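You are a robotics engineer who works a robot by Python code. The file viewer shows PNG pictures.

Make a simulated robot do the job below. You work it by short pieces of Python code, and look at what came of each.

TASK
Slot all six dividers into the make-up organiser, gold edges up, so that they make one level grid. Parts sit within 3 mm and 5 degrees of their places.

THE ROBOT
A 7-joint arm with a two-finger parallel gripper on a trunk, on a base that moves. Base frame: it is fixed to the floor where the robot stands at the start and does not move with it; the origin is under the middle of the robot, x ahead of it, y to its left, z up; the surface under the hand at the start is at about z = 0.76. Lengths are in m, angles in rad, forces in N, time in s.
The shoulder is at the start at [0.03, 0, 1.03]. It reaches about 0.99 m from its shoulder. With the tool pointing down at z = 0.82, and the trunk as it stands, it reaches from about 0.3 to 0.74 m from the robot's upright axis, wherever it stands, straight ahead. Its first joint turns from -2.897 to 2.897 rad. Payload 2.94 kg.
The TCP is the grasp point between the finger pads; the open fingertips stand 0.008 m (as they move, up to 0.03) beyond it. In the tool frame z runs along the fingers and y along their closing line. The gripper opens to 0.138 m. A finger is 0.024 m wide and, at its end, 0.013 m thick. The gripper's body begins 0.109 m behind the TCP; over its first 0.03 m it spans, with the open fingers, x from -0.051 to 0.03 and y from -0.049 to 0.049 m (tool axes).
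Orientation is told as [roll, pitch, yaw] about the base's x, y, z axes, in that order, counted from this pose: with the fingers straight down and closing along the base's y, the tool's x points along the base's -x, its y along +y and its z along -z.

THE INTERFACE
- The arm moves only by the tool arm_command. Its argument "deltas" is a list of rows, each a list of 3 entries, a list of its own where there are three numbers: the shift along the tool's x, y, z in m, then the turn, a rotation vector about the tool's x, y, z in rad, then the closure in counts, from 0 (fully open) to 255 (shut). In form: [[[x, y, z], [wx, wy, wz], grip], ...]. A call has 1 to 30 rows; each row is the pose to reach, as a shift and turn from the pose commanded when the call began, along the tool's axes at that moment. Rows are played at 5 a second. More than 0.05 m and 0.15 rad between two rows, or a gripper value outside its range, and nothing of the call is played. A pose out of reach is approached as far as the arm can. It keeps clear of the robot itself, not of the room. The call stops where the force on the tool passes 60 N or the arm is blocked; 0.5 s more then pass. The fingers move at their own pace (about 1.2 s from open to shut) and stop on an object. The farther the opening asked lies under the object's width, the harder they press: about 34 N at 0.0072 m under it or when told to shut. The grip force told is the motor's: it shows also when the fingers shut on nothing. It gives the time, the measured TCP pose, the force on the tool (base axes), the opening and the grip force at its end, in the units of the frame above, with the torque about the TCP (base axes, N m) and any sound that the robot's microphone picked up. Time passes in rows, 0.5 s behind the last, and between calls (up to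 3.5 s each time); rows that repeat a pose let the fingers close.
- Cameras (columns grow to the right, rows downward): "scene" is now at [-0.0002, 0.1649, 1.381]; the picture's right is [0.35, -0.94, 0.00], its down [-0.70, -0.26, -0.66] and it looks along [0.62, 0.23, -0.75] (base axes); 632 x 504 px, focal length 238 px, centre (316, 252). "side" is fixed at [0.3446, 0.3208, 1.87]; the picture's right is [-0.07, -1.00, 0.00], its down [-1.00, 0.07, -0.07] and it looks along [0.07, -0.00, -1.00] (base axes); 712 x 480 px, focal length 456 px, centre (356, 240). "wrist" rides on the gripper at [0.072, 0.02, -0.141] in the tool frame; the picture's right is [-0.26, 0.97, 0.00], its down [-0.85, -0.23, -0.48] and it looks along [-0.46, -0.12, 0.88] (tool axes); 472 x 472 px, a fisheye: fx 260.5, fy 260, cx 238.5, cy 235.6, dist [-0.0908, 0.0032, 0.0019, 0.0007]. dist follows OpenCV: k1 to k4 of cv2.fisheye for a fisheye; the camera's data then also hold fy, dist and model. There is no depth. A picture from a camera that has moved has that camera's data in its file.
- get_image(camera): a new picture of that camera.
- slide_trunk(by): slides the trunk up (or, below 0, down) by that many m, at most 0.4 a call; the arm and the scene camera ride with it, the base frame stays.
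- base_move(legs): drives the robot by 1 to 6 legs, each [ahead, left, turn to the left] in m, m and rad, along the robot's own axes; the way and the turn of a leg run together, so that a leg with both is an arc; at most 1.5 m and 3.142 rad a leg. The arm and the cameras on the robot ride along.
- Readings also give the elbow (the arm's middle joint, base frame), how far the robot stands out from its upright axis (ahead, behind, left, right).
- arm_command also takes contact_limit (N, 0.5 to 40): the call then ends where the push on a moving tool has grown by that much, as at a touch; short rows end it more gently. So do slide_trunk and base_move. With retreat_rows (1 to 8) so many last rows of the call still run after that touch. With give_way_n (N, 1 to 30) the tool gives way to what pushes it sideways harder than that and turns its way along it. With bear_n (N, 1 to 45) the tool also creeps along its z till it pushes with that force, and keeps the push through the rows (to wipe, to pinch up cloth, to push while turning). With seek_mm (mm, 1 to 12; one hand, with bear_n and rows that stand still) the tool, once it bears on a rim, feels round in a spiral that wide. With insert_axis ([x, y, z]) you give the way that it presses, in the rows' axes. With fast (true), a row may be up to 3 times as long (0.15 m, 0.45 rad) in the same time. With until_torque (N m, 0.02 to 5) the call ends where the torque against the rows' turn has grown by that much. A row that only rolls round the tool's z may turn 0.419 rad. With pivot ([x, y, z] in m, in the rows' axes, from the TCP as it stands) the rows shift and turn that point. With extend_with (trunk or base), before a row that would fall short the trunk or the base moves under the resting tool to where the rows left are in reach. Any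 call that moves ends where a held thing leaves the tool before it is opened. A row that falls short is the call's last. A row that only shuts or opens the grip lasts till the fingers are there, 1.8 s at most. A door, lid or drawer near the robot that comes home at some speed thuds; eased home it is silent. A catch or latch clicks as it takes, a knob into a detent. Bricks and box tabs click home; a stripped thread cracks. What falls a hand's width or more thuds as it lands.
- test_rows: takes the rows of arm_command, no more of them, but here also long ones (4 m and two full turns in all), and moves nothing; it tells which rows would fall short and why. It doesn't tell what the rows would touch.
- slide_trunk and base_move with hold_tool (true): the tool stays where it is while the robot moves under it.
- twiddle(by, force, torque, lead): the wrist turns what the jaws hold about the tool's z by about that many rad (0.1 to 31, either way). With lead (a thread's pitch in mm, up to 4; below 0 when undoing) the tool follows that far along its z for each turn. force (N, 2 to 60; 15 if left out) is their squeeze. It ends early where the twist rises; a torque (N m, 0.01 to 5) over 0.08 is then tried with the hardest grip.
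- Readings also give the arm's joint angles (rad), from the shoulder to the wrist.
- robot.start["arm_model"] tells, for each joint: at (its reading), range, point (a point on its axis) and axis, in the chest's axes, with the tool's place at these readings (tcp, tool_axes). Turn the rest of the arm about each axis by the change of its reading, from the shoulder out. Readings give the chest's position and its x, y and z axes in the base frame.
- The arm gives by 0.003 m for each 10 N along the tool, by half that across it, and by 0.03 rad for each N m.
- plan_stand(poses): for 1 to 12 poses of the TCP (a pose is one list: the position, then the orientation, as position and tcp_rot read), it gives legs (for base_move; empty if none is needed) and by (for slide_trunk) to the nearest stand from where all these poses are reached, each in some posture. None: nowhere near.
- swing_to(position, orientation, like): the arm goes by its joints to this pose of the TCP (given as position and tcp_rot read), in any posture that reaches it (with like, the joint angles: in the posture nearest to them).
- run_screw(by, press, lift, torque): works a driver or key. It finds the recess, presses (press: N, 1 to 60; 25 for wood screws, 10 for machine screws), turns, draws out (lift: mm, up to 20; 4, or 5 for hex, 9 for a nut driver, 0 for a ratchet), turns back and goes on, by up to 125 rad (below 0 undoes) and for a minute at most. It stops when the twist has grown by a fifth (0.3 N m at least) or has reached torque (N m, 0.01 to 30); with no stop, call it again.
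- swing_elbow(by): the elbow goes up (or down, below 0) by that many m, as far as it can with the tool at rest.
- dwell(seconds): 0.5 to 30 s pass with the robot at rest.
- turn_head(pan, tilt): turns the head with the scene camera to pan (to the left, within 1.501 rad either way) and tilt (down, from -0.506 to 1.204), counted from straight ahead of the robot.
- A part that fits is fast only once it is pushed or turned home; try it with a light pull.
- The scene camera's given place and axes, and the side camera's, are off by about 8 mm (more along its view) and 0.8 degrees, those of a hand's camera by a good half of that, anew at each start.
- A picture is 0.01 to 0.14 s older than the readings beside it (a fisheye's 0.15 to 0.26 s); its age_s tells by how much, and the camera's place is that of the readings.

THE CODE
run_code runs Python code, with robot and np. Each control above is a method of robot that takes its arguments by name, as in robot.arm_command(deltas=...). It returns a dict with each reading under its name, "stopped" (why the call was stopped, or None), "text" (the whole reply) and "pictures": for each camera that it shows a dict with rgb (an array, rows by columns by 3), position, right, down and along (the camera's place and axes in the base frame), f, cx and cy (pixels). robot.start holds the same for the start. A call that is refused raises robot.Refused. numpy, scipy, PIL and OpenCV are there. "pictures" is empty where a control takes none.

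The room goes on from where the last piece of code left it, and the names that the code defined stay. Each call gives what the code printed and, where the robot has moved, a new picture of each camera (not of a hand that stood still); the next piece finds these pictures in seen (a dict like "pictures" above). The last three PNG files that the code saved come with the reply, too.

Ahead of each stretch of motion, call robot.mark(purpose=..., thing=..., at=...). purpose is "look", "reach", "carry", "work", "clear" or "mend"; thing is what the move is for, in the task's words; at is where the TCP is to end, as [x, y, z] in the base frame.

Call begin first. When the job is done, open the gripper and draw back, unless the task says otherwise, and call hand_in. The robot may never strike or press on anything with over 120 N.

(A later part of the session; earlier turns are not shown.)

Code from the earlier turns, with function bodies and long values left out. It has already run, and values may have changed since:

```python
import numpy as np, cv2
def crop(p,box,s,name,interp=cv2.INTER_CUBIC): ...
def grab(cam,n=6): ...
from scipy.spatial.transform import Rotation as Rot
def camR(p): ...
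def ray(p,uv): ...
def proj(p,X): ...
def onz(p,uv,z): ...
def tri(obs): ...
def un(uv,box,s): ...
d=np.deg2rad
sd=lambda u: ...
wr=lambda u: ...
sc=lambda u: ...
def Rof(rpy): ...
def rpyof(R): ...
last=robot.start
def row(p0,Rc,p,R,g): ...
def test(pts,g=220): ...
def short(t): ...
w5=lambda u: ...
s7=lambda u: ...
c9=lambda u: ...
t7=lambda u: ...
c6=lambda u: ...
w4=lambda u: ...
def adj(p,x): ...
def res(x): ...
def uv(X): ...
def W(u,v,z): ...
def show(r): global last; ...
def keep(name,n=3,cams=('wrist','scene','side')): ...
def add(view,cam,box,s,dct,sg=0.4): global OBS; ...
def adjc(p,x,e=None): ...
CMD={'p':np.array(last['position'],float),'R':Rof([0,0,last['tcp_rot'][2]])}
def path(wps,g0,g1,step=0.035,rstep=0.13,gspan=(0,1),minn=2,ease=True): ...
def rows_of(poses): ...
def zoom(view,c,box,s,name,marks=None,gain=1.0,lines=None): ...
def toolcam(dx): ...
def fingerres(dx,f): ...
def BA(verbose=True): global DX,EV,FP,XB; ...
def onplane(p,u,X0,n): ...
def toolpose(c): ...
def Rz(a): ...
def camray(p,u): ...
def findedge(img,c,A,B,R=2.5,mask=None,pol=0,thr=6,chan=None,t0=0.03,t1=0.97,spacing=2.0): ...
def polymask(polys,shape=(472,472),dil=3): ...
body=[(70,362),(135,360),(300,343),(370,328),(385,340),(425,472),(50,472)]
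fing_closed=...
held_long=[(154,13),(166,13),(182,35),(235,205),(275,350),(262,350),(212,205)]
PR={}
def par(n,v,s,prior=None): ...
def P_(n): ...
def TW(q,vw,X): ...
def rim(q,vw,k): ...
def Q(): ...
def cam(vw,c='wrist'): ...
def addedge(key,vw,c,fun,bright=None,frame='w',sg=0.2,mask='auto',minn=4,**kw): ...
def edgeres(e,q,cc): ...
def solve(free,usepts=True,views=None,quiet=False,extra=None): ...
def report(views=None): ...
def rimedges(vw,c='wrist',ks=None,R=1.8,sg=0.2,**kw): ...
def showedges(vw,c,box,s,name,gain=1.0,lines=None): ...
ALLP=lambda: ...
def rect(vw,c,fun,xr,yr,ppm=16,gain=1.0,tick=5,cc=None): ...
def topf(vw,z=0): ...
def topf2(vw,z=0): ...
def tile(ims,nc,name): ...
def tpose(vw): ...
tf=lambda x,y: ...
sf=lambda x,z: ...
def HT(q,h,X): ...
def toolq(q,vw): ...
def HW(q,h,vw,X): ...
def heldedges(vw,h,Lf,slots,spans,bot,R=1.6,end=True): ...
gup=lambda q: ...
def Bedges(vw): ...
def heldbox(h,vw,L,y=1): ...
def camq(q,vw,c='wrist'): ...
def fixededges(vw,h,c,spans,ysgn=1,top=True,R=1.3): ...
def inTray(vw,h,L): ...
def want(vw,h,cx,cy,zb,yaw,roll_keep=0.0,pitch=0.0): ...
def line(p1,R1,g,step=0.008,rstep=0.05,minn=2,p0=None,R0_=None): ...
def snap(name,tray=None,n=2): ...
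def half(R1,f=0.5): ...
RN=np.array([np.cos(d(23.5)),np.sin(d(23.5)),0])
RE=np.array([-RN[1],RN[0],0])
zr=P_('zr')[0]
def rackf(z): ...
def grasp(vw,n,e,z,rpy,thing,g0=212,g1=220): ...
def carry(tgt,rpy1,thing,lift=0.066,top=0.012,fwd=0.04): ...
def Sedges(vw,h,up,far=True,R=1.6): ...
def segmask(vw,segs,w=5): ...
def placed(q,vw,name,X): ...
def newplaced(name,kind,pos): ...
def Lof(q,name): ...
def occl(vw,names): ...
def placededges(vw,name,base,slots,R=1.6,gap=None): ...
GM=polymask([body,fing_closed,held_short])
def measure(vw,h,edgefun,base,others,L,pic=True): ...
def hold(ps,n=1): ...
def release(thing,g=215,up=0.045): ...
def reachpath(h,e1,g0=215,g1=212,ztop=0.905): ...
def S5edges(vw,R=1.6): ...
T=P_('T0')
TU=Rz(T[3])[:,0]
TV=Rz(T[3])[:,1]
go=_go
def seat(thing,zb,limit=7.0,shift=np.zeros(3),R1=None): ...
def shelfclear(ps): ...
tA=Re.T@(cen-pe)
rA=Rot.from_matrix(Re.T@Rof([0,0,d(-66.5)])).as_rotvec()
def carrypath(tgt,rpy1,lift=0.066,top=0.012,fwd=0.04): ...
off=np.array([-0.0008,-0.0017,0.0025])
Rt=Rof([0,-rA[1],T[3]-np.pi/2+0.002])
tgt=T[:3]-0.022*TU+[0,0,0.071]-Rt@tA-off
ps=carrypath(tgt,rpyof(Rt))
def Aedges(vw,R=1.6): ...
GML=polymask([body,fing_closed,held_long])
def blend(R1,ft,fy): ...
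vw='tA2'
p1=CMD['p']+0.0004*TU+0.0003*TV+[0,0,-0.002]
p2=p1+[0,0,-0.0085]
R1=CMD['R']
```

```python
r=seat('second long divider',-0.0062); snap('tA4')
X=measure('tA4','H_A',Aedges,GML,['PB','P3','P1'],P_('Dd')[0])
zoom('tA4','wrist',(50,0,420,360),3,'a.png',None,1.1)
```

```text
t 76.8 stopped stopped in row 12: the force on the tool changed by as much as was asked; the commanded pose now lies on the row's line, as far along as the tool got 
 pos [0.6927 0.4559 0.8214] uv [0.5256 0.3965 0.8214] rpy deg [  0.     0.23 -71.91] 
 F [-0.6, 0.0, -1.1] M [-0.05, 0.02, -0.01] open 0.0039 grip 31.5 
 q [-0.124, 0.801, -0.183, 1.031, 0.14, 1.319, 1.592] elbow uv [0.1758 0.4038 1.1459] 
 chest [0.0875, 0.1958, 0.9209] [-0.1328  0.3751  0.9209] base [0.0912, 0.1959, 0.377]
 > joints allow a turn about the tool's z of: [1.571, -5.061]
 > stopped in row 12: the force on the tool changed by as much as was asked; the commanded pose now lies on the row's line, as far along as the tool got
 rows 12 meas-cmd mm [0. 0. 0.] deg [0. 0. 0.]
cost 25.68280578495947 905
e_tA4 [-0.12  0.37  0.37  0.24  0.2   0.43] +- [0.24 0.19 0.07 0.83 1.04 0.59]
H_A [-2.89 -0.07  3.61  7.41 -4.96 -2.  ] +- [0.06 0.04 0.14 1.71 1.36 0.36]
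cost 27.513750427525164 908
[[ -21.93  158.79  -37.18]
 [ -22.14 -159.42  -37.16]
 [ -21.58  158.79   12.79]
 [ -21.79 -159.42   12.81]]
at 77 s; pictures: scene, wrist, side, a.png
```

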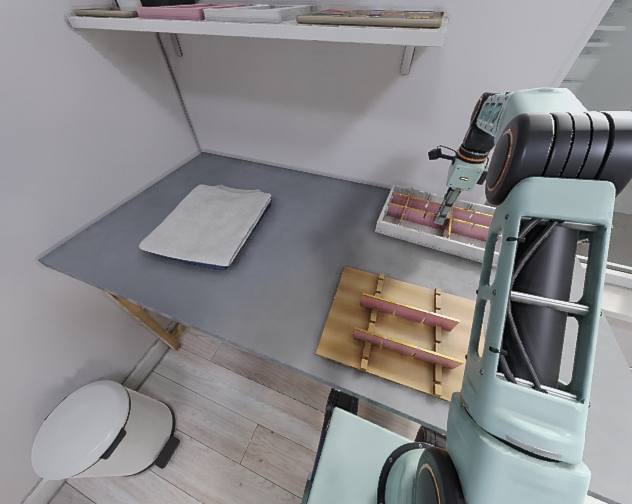

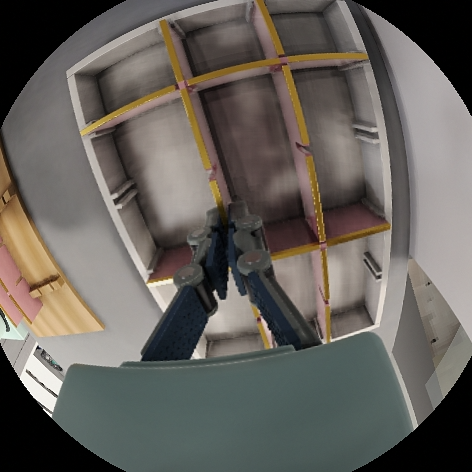

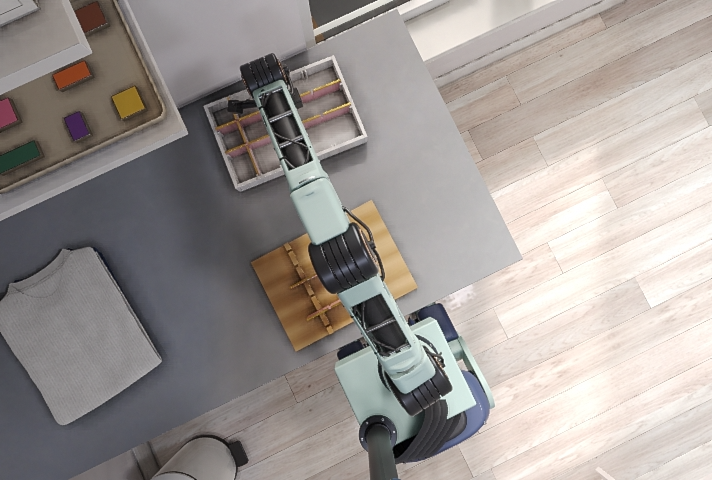

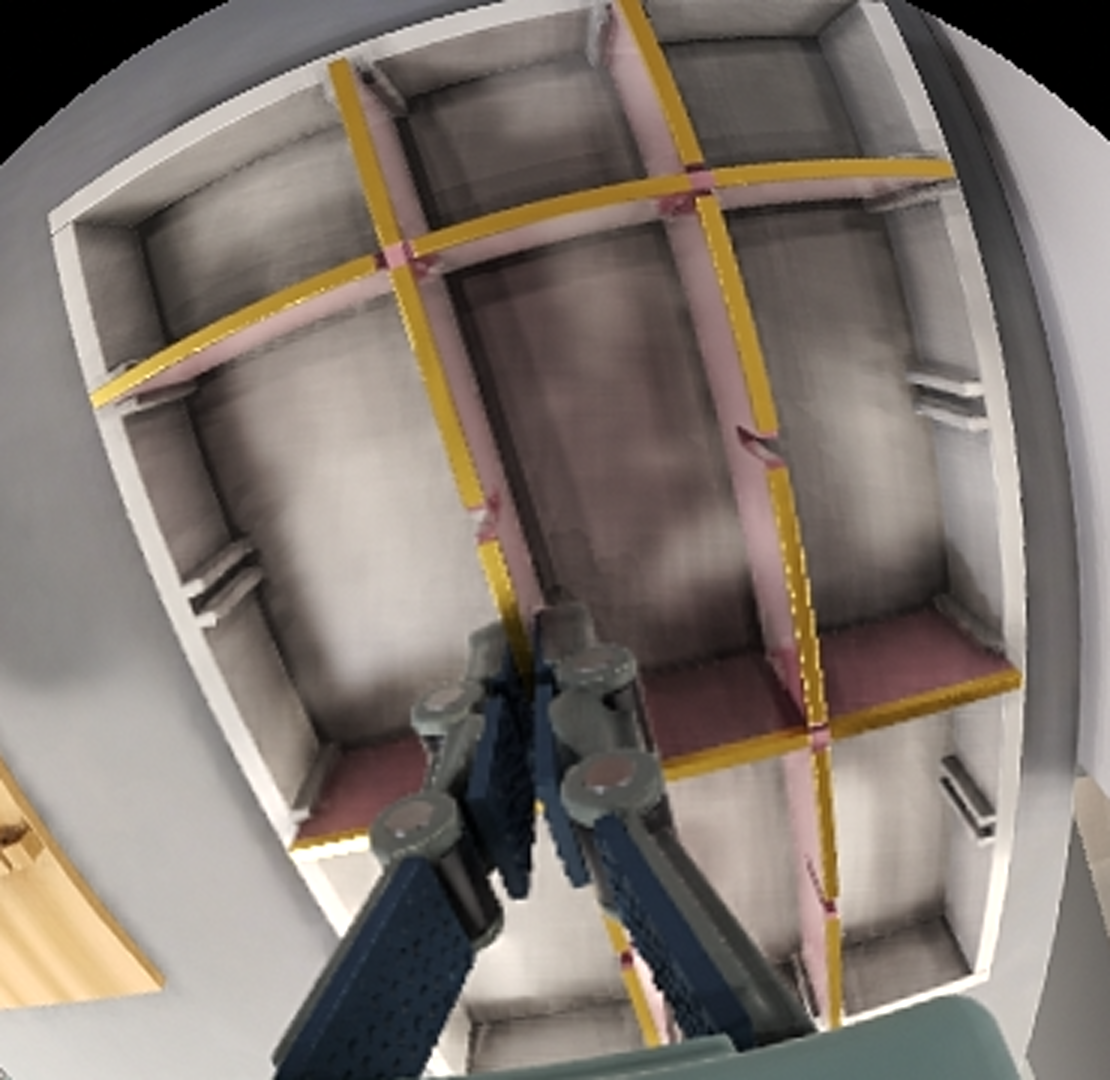

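```python
r=release('second long divider',up=0.043); snap('rA')
h2=0.4807*RN+0.2045*RE+[0,0,0.875]-np.array([-0.001,-0.0018,0.001]); e2=[0,0,d(-66.5)]
ps=reachpath(h2,e2,ztop=0.892); print('shelf',shelfclear(ps)); assert shelfclear(ps)>0.065
robot.mark(purpose='reach',thing='short divider with two downward slots',at=list(map(float,h2)))
r=go(ps); snap('h2')
tile([rect('h2','wrist',rackf(zr),(90,320),(385,530),ppm=5,tick=10)],1,'a.png')
pe,Re=toolq(Q(),'h2'); print(pe@RN,pe@RE,pe[2],np.rad2deg(rpyof(Re)))
```

```text
t 78.3 stopped None 
 pos [0.6923 0.456  0.8633] uv [0.5253 0.3967 0.8633] rpy deg [  0.     0.23 -72.02] 
 F [0.3, 0.2, 0.6] M [0.0, -0.01, 0.0] open 0.022 grip 0.0 
 q [-0.12, 0.784, -0.187, 0.939, 0.136, 1.428, 1.599] elbow uv [0.1759 0.4015 1.1486] 
 chest [0.0875, 0.1958, 0.921] [-0.1328  0.3751  0.921 ] base [0.0912, 0.1959, 0.377]
 > joints allow a turn about the tool's z of: [1.571, -4.887]
 rows 4 meas-cmd mm [-0.3421 -1.3081  0.4593] deg [-0.18  0.1  -0.14]
shelf 0.12859351839369693
t 81.0 stopped None 
 pos [0.3611 0.3777 0.8749] uv [0.1883 0.4446 0.8749] rpy deg [ -0.17   0.06 -66.29] 
 F [-0.6, 0.5, -0.5] M [0.03, 0.0, -0.02] open 0.022 grip 0.1 
 q [-0.356, -0.166, -0.11, 2.227, -0.017, 1.08, 1.787] elbow uv [-0.1254  0.3644  1.2813] 
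 chest [0.0875, 0.1958, 0.921] [-0.1328  0.3751  0.921 ] base [0.0912, 0.1959, 0.377]
 > mean force: [-0.02, -0.09, 0.18]
 > joints allow a turn about the tool's z of: [1.222, -4.887]
 rows 13 meas-cmd mm [ 0.8134 -3.3175  0.9   ] deg [-0.02  0.18  0.21]
0.48100934310570226 0.20483056890562637 0.8743123511035688 [  0.0828   0.2067 -66.3434]
at 81 s; pictures: scene, wrist, side, a.png
```

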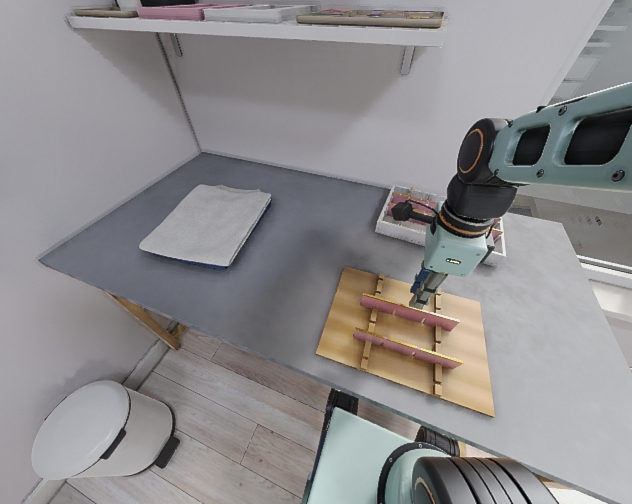

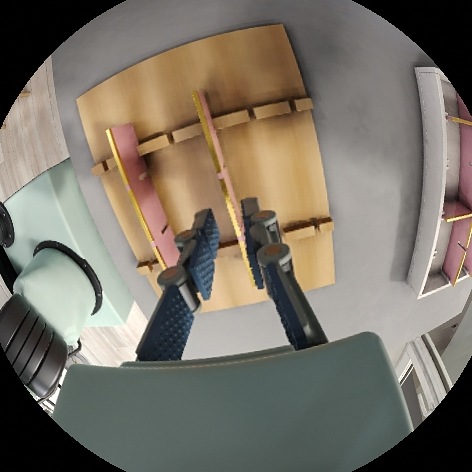

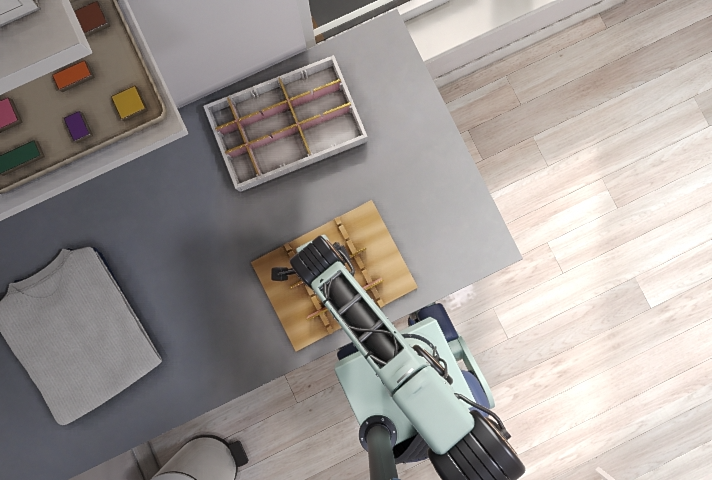

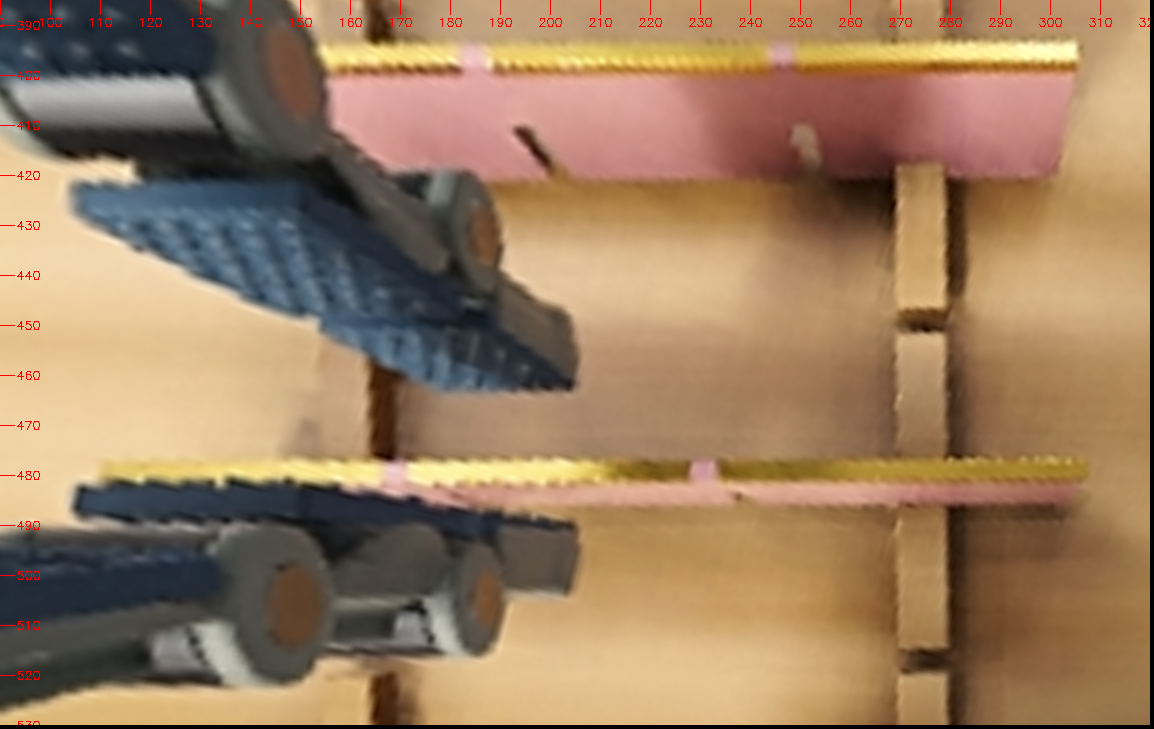

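```python
r=grasp('h2',0.4792,0.2062,0.8205,e2,'short divider with two downward slots')
snap('g2'); pe,Re=toolq(Q(),'g2'); print(pe@RN,pe@RE,pe[2],np.rad2deg(rpyof(Re)))
cen=0.4792*RN+0.2084*RE+[0,0,0.8156]; t2=Re.T@(cen-pe); r2=Rot.from_matrix(Re.T@Rof([0,0,d(-66.5)])).as_rotvec(); print(t2*1000,r2)
par('H_2',[t2[0],-0.0001,t2[2],0.004,r2[1],-0.0025],[.002,.0005,.0008,.008,.003,.005])
assert 0.002<last['opening']<0.006
off=np.array([-0.0012,-0.0012,0.002])
Rt=Rof([0,-r2[1],T[3]+0.001]); tgt=T[:3]+0.045*TV+[0,0,0.070]-Rt@t2-off
ps=carrypath(tgt,rpyof(Rt),top=0.010); print('shelf',shelfclear(ps)); assert shelfclear(ps)>0.07
robot.mark(purpose='carry',thing='short divider with two downward slots',at=list(map(float,tgt)))
r=go(ps)
if r:
    snap('t21'); vw='t21'
    newplaced('PA','long',-0.022); PR['PA'][0][2]=PR['PA'][1][2]=0.0123
    X=measure(vw,'H_2',lambda vw:Sedges(vw,'H_2',False),GM,['PB','P3','P1','PA'],P_('Ls')[0]); report([vw])
    showedges(vw,'wrist',(20,40,400,350),3.1,'a.png')
```

```text
shift [ -2.2053   0.5344 -53.8124] [ -0.0576  -0.1448 -66.6095]
t 83.1 stopped None 
 pos [0.3591 0.3793 0.8215] uv [0.187  0.4469 0.8215] rpy deg [  0.    -0.29 -66.41] 
 F [0.2, 0.2, -0.3] M [0.03, 0.03, -0.01] open 0.004 grip 31.4 
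 q [-0.354, -0.091, -0.099, 2.327, -0.019, 0.906, 1.799] elbow uv [-0.1021  0.3719  1.2814] 
 chest [0.0875, 0.1958, 0.921] [-0.1328  0.3751  0.921 ] base [0.0912, 0.1959, 0.377]
 > mean force: [0.06, -0.24, 0.1]
 > joints allow a turn about the tool's z of: [1.222, -4.887]
 rows 6 meas-cmd mm [ 1.0187 -2.2518  1.3124] deg [-0.11 -0.11  0.2 ]
0.48023938092461704 0.20652858601386792 0.8194873640899856 [  0.0676  -0.247  -66.4174]
[ 1.8896 -1.0413  3.878 ] [0.0012 0.0043 0.0014]
shelf 0.09414717487798818
t 87.4 stopped None 
 pos [0.7008 0.5084 0.8768] uv [0.5523 0.4424 0.8768] rpy deg [-0.17 -0.29 18.16] 
 F [-0.5, 0.1, -0.8] M [-0.01, 0.01, -0.01] open 0.004 grip 31.7 
 q [-0.098, 0.927, 0.01, 0.63, -0.012, 1.581, 0.161] elbow uv [0.2029 0.4041 1.1091] 
 chest [0.0875, 0.1958, 0.921] [-0.1328  0.3751  0.921 ] base [0.0912, 0.1959, 0.377]
 > mean force: [0.21, 0.34, -0.51]
 > joints allow a turn about the tool's z of: [2.967, -3.316]
 rows 21 meas-cmd mm [-1.3287  0.8587  0.1216] deg [-0.15 -0.09 -0.15]
cost 44.91430082824001 778
e_t21 [ 0.48  0.42  0.04  1.82 -1.85 -0.52] +- [0.21 0.21 0.13 0.64 0.82 0.49]
H_2 [ 1.35 -0.21  6.25  3.88  4.63 -2.73] +- [0.08 0.05 0.2  2.67 1.97 0.54]
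cost 36.80784692932871 806
[[-97.87  47.34  15.66]
 [101.15  48.04  15.89]
 [-97.93  47.58  65.62]
 [101.09  48.28  65.86]]
t21.wr.oN n144 -0.03/0.11; t21.wr.oF n47 0.01/0.17; t21.wr.oL n80 -0.06/0.14; t21.wr.oR n55 -0.05/0.12; t21.wr.iN n113 0.10/0.28; t21.wr.iF n50 0.16/0.23; t21.wr.iL n73 0.04/0.18; t21.wr.iR n56 -0.04/0.06; t21.hl0 n23 0.09/0.10; t21.hr0 n26 0.05/0.14; t21.hl1 n26 -0.03/0.07; t21.hr1 n25 -0.10/0.13; t21.hl2 n7 0.15/0.06; t21.hr2 n7 -0.15/0.27; t21.hb0 n46 0.09/0.51; t21.he n5 0.08/0.01; t21.hs0-1 n4 -0.17/0.07; t21.hs0+1 n4 0.02/0.02; t21.hf n3 -0.05/0.03
at 87 s; pictures: scene, wrist, side, a.png
```

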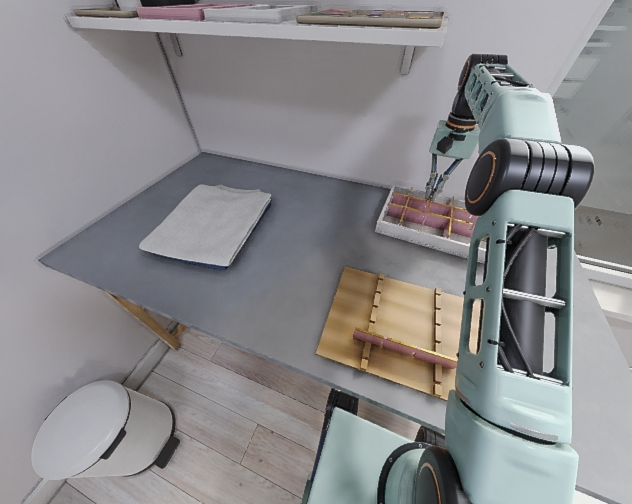

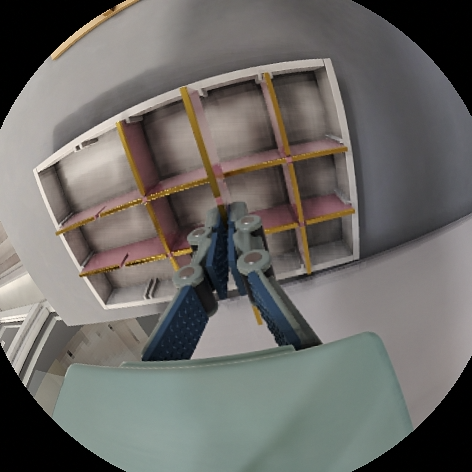

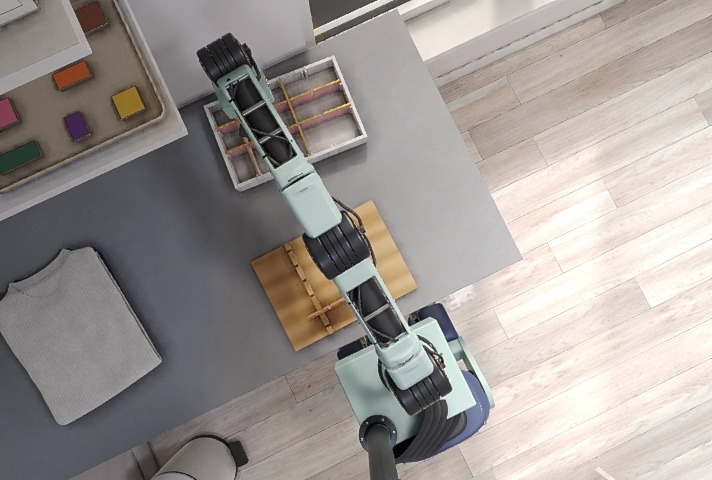

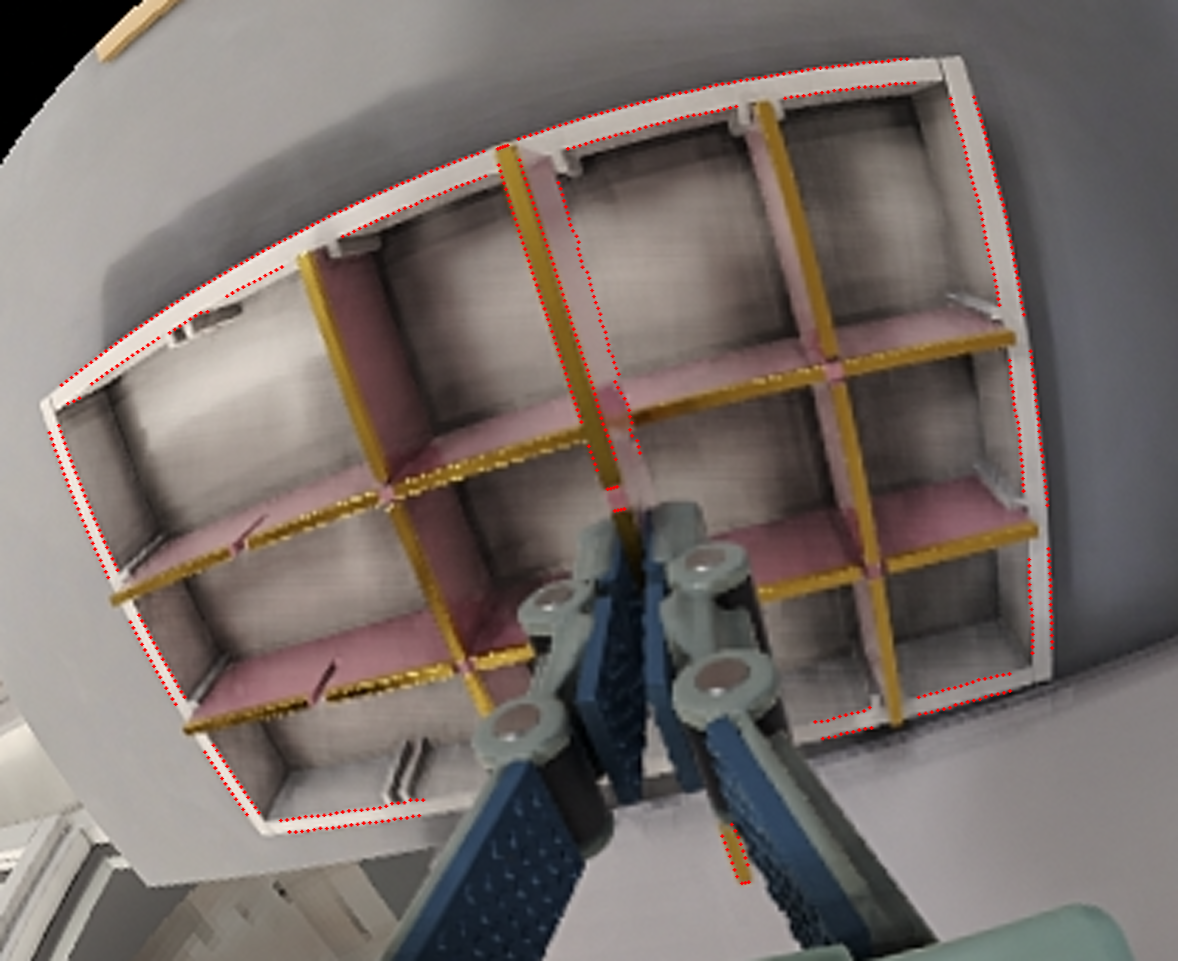

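```python
p1,R1=want('t21','H_2',0.0002,0.0453,0.0150,0.0); R1=blend(R1,0.0,0.5); p2=p1-[0,0,0.0115]
robot.mark(purpose='carry',thing='short divider with two downward slots',at=list(map(float,p2-[0,0,0.04])))
r=go(hold(hold(line(p1,R1,255,minn=1))+line(p2,R1,255,step=0.003,p0=p1,R0_=R1),2),contact_limit=4.0); snap('t22')
S2=lambda vw:Sedges(vw,'H_2',False)
X=measure('t22','H_2',S2,GM,['PB','P3','P1','PA'],P_('Ls')[0])
```

```text
t 89.2 stopped None 
 pos [0.7014 0.5031 0.8648] uv [0.5509 0.4372 0.8648] rpy deg [-0.17 -0.29 18.16] 
 F [-0.1, -0.2, 0.1] M [0.0, 0.02, 0.0] open 0.004 grip 30.8 
 q [-0.094, 0.906, 0.01, 0.702, -0.012, 1.529, 0.157] elbow uv [0.201  0.4016 1.1176] 
 chest [0.0875, 0.1958, 0.921] [-0.1328  0.3751  0.921 ] base [0.0912, 0.1959, 0.377]
 > mean force: [0.27, 0.43, -0.34]
 > joints allow a turn about the tool's z of: [2.967, -3.316]
 rows 8 meas-cmd mm [-0.2622 -1.4822  0.3953] deg [-0.15 -0.09 -0.05]
cost 47.421492290055475 822
e_t22 [-0.22 -1.    1.21  0.01 -1.85 -0.68] +- [0.2  0.21 0.13 0.65 0.81 0.5 ]
H_2 [ 1.29 -0.21  6.24  3.66  4.86 -2.82] +- [0.08 0.05 0.2  2.48 2.   0.54]
cost 46.99593720120518 818
[[-99.74  44.41   3.79]
 [ 99.28  44.84   4.02]
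 [-99.8   44.72  53.75]
 [ 99.22  45.15  53.98]]
at 89 s; pictures: scene, wrist, side
```

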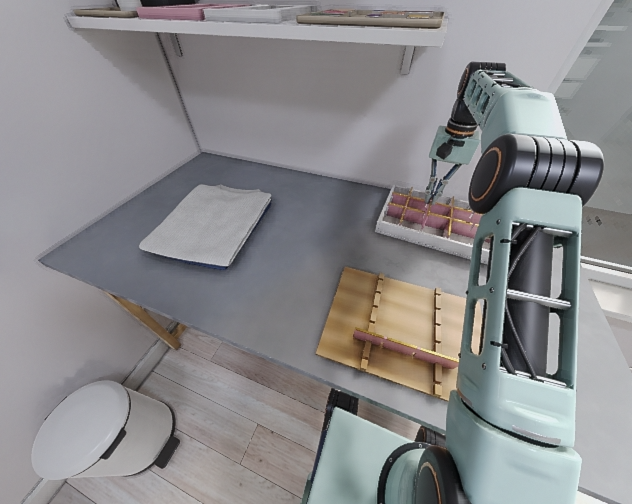

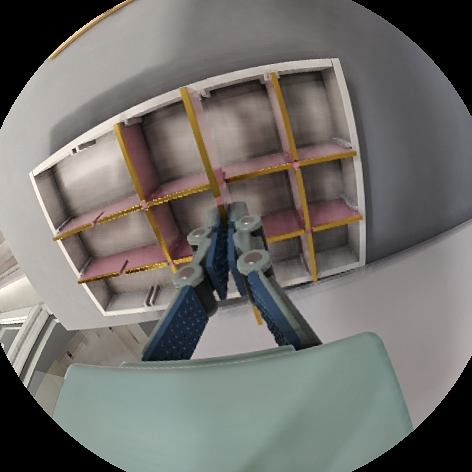

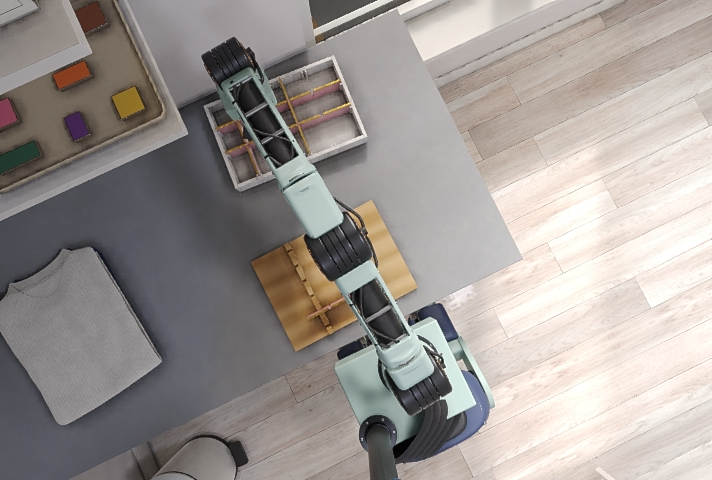

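```python
p1=CMD['p']+0.0002*TU+0.0006*TV+[0,0,-0.002]; p2=p1+[0,0,-0.0085]; R1=CMD['R']
r=go(hold(line(p1,R1,255,minn=1)+line(p2,R1,255,step=0.0022,p0=p1),1),contact_limit=4.0); snap('t23')
X=measure('t23','H_2',S2,GM,['PB','P3','P1','PA'],P_('Ls')[0])
```

```text
t 90.7 stopped None 
 pos [0.7012 0.5041 0.8544] uv [0.5511 0.4382 0.8544] rpy deg [-0.17 -0.29 18.16] 
 F [0.7, 0.2, 0.4] M [-0.01, 0.02, -0.04] open 0.004 grip 31.1 
 q [-0.094, 0.906, 0.01, 0.73, -0.012, 1.501, 0.157] elbow uv [0.201  0.4016 1.1176] 
 chest [0.0875, 0.1958, 0.921] [-0.1328  0.3751  0.921 ] base [0.0912, 0.1959, 0.377]
 > joints allow a turn about the tool's z of: [2.967, -3.316]
 rows 6 meas-cmd mm [-0.4642 -1.1147  0.4953] deg [-0.15 -0.09 -0.05]
cost 45.02679136374402 838
e_t23 [-0.59 -0.21  1.29  1.79 -3.25 -0.46] +- [0.19 0.2  0.13 0.61 0.81 0.5 ]
H_2 [ 1.29 -0.21  6.25  3.39  5.06 -2.24] +- [0.08 0.05 0.2  2.56 2.   0.53]
cost 44.64433023851178 839
[[-98.94  44.99  -5.07]
 [100.08  44.88  -4.67]
 [-99.04  45.22  44.9 ]
 [ 99.98  45.11  45.3 ]]
at 91 s; pictures: scene, wrist, side
```

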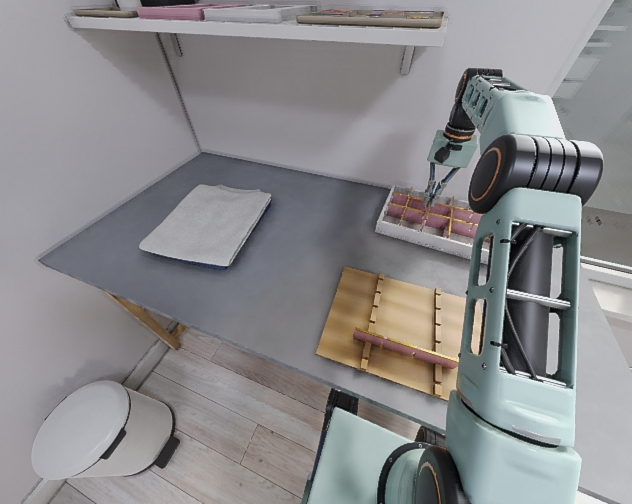

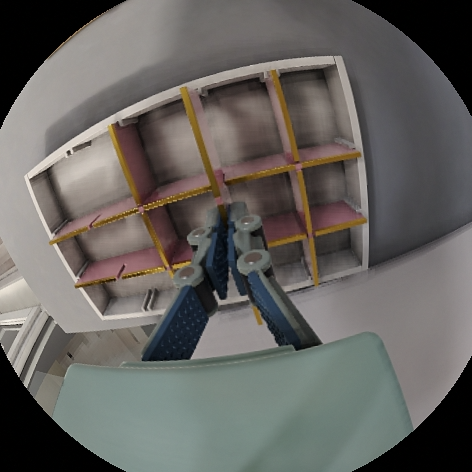

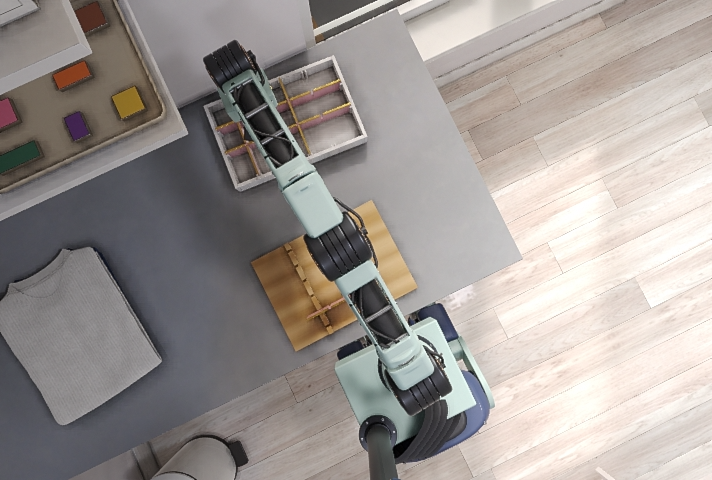

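```python
r=seat('short divider with two downward slots',-0.0055,shift=-0.0004*TU); snap('t24')
X=measure('t24','H_2',S2,GM,['PB','P3','P1','PA'],P_('Ls')[0])
zoom('t24','wrist',(0,20,420,360),2.7,'a.png',None,1.1)
```

```text
t 93.5 stopped stopped in row 12: the force on the tool changed by as much as was asked; the commanded pose now lies on the row's line, as far along as the tool got 
 pos [0.7    0.5039 0.8232] uv [0.5499 0.4385 0.8232] rpy deg [-0.17 -0.29 18.16] 
 F [-0.2, -0.1, -0.1] M [-0.03, 0.02, -0.04] open 0.004 grip 31.1 
 q [-0.094, 0.906, 0.01, 0.822, -0.012, 1.408, 0.159] elbow uv [0.201  0.4016 1.1176] 
 chest [0.0874, 0.1958, 0.9209] [-0.1329  0.3751  0.9209] base [0.0912, 0.1959, 0.377]
 > joints allow a turn about the tool's z of: [3.142, -3.316]
 > stopped in row 12: the force on the tool changed by as much as was asked; the commanded pose now lies on the row's line, as far along as the tool got
 rows 12 meas-cmd mm [0. 0. 0.] deg [0. 0. 0.]
cost 41.90905734700431 933
e_t24 [-0.36 -0.7  -0.19  2.07 -0.37 -0.3 ] +- [0.16 0.18 0.12 0.59 0.76 0.47]
H_2 [ 1.34 -0.2   6.22  7.56  4.68 -2.53] +- [0.08 0.05 0.21 2.44 2.01 0.53]
cost 40.02924372292093 930
[[-99.79  44.29 -38.17]
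 [ 99.23  44.68 -37.78]
 [-99.89  44.72  11.79]
 [ 99.13  45.11  12.18]]
at 94 s; pictures: scene, wrist, side, a.png
```

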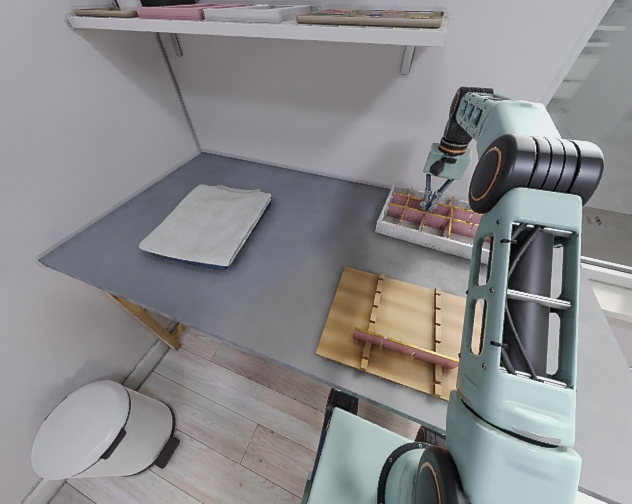

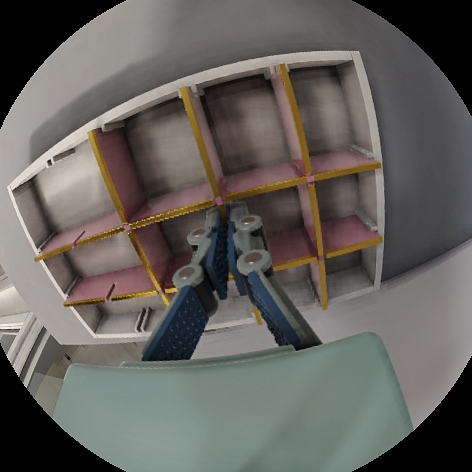

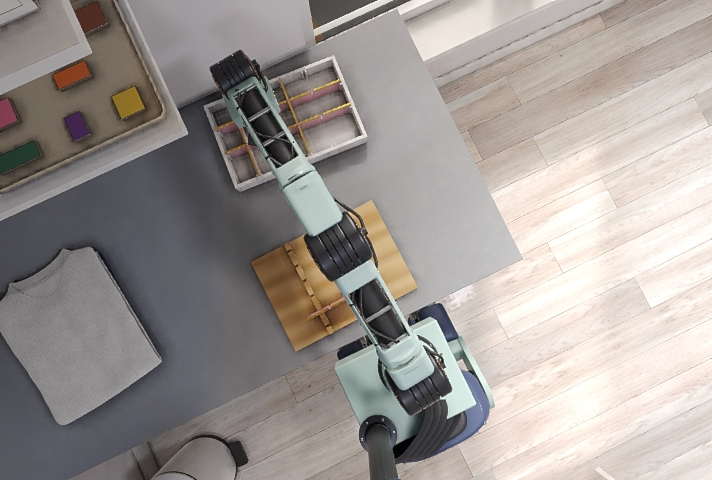

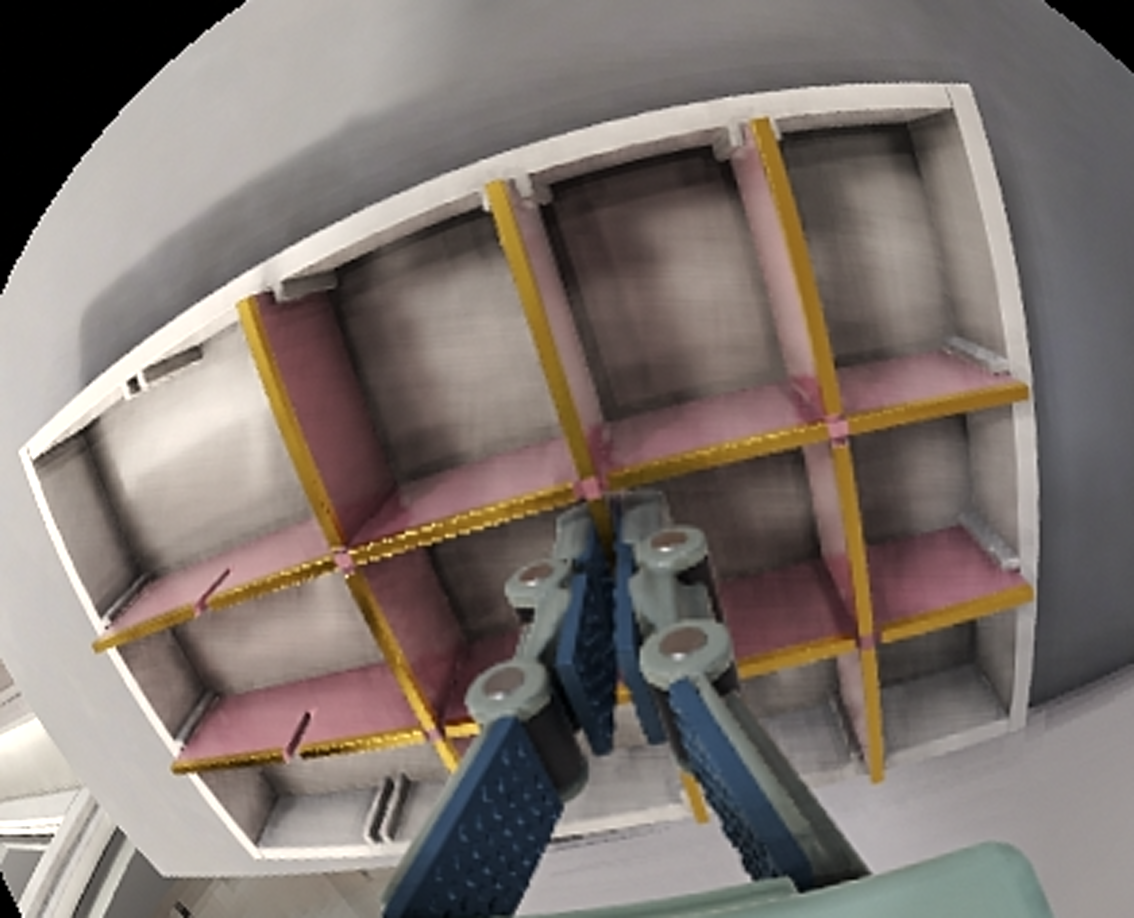

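```python
r=release('short divider with two downward slots',up=0.043); snap('r2')
h4=0.4005*RN+0.208*RE+[0,0,0.875]-np.array([0.0,-0.0012,0.0015]); e4=[0,0,d(113.5)]
ps=reachpath(h4,e4,ztop=0.892); print('shelf',shelfclear(ps)); assert shelfclear(ps)>0.07
t=robot.test_rows(deltas=rows_of(ps+[(h4-[0,0,0.057],Rof(e4),255)]))['text']; print(t)
if t.startswith('every'):
    robot.mark(purpose='reach',thing='last short divider',at=list(map(float,h4)))
    r=go(ps); snap('h4')
    tile([rect('h4','wrist',rackf(zr),(90,320),(345,490),ppm=5,tick=10)],1,'a.png')
    pe,Re=toolq(Q(),'h4'); print(pe@RN,pe@RE,pe[2],np.rad2deg(rpyof(Re)),cam('h4')['position']@RN)
```

```text
t 95.0 stopped None 
 pos [0.7014 0.5039 0.8662] uv [0.5512 0.438  0.8662] rpy deg [-0.17 -0.29 18.16] 
 F [-0.6, 0.4, 0.4] M [-0.03, 0.02, 0.0] open 0.0218 grip 0.1 
 q [-0.094, 0.904, 0.009, 0.703, -0.012, 1.531, 0.155] elbow uv [0.2009 0.4032 1.1157] 
 chest [0.0875, 0.1958, 0.921] [-0.1328  0.3751  0.921 ] base [0.0912, 0.1959, 0.377]
 > joints allow a turn about the tool's z of: [2.967, -3.316]
 rows 4 meas-cmd mm [ 0.1157 -1.1894  0.4953] deg [-0.15 -0.09 -0.05]
shelf 0.09925368334334236
every row is in reach
t 98.7 stopped None 
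 pos [0.2846 0.3509 0.8731] uv [0.1073 0.4476 0.8731] rpy deg [  0.06   0.17 113.5 ] 
 F [1.0, -0.9, -0.9] M [0.0, 0.0, -0.01] open 0.0218 grip 0.1 
 q [-0.213, -0.4, 0.094, 2.417, 0.037, 1.124, -1.323] elbow uv [-0.2119  0.357   1.2637] 
 chest [0.0875, 0.1958, 0.9211] [-0.1328  0.3751  0.9211] base [0.0912, 0.1959, 0.377]
 > mean force: [-0.11, -0.04, -0.14]
 > joints allow a turn about the tool's z of: [1.222, -3.142]
 rows 18 meas-cmd mm [ 0.2572 -0.7475 -0.4   ] deg [-0.18 -0.02  0.  ]
0.40142978671231927 0.2092886703219273 0.8732890348583414 [  0.1837   0.1972 113.5345] 0.3748427378065202
at 99 s; pictures: scene, wrist, side, a.png
```

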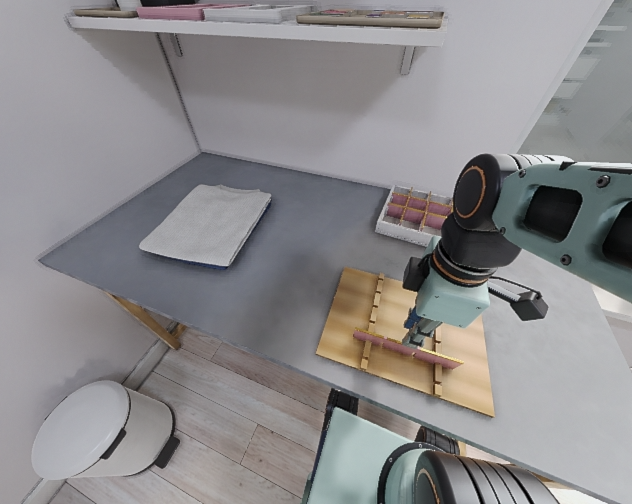

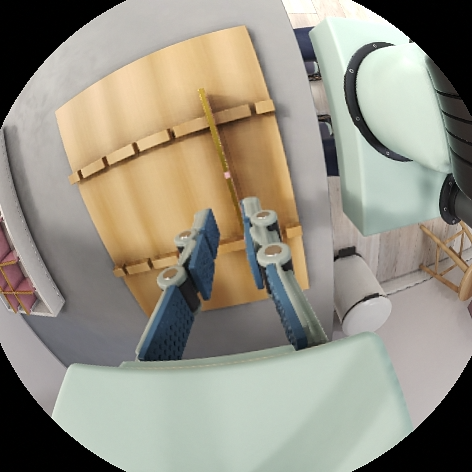

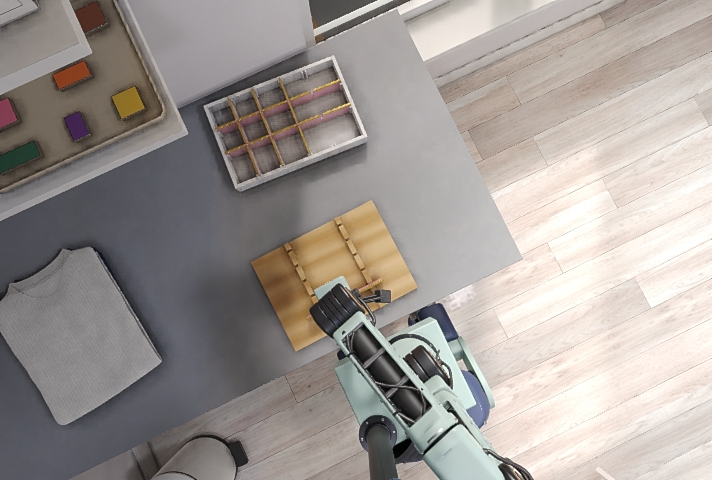

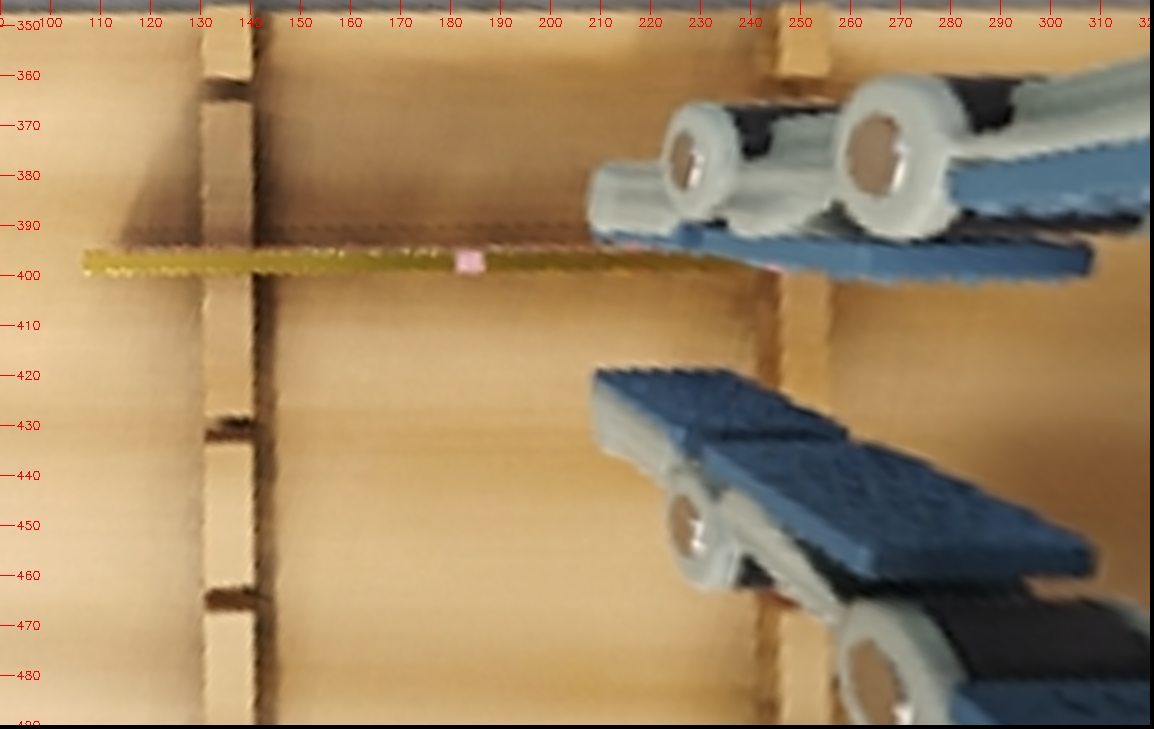

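```python
r=grasp('h4',0.4007,0.2083,0.8210,e4,'last short divider',g1=213)
snap('g4'); pe,Re=toolq(Q(),'g4'); print(pe@RN,pe@RE,pe[2],np.rad2deg(rpyof(Re)))
cen=0.4007*RN+0.2058*RE+[0,0,0.8150]; t4=Re.T@(cen-pe); r4=Rot.from_matrix(Re.T@Rof([0,0,d(113.5)])).as_rotvec(); print(t4*1000,r4)
par('H_4',[t4[0],-0.0002,t4[2],0.004,r4[1],-0.0025],[.002,.0005,.0015,.008,.003,.005])
assert 0.002<last['opening']<0.006
off=np.array([-0.0008,-0.0012,0.0005])
Rt=Rof([0,-r4[1],T[3]+0.001]); tgt=T[:3]-0.085*TV+[0,0,0.0725]-Rt@np.array([t4[0],0,t4[2]])-off
ps=carrypath(tgt,rpyof(Rt),top=0.010); print('shelf',shelfclear(ps)); assert shelfclear(ps)>0.07
robot.mark(purpose='carry',thing='last short divider',at=list(map(float,tgt)))
r=go(ps)
if r:
    snap('t41'); vw='t41'
    newplaced('P2','short',0.045); PR['P2'][0][2]=PR['P2'][1][2]=0.0123
    OTH=['PB','P3','P1','PA','P2']; S4=lambda vw:Sedges(vw,'H_4',False)
    X=measure(vw,'H_4',S4,GM,OTH,P_('Ls')[0]); report([vw])
    showedges(vw,'wrist',(100,40,472,350),3.1,'a.png')
```

```text
shift [ -0.275   -1.1977 -52.289 ] [ -0.1285  -0.1381 113.4763]
t 100.8 stopped None 
 pos [0.2839 0.3483 0.8205] uv [0.1057 0.4454 0.8205] rpy deg [ -0.29   0.   113.39] 
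 F [0.2, 0.1, -0.2] M [-0.01, 0.0, 0.03] open 0.0042 grip 31.5 
 q [-0.216, -0.33, 0.096, 2.532, 0.037, 0.932, -1.319] elbow uv [-0.1845  0.3601  1.2733] 
 chest [0.0875, 0.1958, 0.9211] [-0.1328  0.3751  0.9211] base [0.0912, 0.1959, 0.377]
 > mean force: [0.02, 0.13, 0.01]
 > joints allow a turn about the tool's z of: [0.349, -3.142]
 rows 6 meas-cmd mm [-0.1677 -2.1498 -0.711 ] deg [-0.06 -0.2  -0.09]
0.400372393301362 0.20827223011185234 0.8215603068269075 [ -0.2666   0.0284 113.3901]
[ 2.4683 -0.3018  6.563 ] [-0.0047 -0.0005 -0.0019]
shelf 0.18284224713497654
t 105.5 stopped None 
 pos [0.743  0.3818 0.884 ] uv [0.5454 0.3091 0.884 ] rpy deg [-0.06  0.11 18.28] 
 F [-0.4, -1.3, -0.9] M [0.02, 0.0, 0.03] open 0.0042 grip 31.3 
 q [0.042, 0.901, -0.171, 0.665, 0.133, 1.585, -0.094] elbow uv [0.2019 0.3575 1.1167] 
 chest [0.0875, 0.1958, 0.9211] [-0.1328  0.3751  0.9211] base [0.0912, 0.1959, 0.377]
 > mean force: [-0.59, -0.17, -0.5]
 > joints allow a turn about the tool's z of: [3.316, -3.142]
 rows 23 meas-cmd mm [-0.3391 -1.4812  0.646 ] deg [-0.08  0.06 -0.03]
cost 49.14241954241244 693
e_t41 [ 0.43  0.41  0.24  1.52 -1.95 -1.28] +- [0.21 0.28 0.13 0.84 0.8  0.57]
H_4 [ 1.85 -0.19  6.18  7.55 -0.26 -2.56] +- [0.07 0.05 0.2  2.81 1.95 0.55]
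cost 39.730360535654185 759
[[-98.32 -84.42  22.8 ]
 [100.7  -83.67  22.63]
 [-98.28 -84.11  72.76]
 [100.74 -83.35  72.59]]
t41.wr.oN n136 -0.02/0.12; t41.wr.oF n54 -0.02/0.13; t41.wr.oL n59 -0.06/0.16; t41.wr.oR n61 -0.02/0.19; t41.wr.iN n104 0.09/0.29; t41.wr.iF n49 0.26/0.37; t41.wr.iL n58 0.00/0.19; t41.wr.iR n53 -0.04/0.12; t41.hl0 n25 0.07/0.09; t41.hr0 n26 -0.15/0.16; t41.hl1 n26 0.08/0.12; t41.hr1 n25 -0.10/0.13; t41.hl2 n7 0.19/0.04; t41.hr2 n8 -0.15/0.22; t41.hb0 n40 0.10/0.55; t41.he n5 -0.04/0.03; t41.hs0-1 n4 0.06/0.07; t41.hs0+1 n4 0.02/0.03; t41.hf n3 0.03/0.05
at 106 s; pictures: scene, wrist, side, a.png
```

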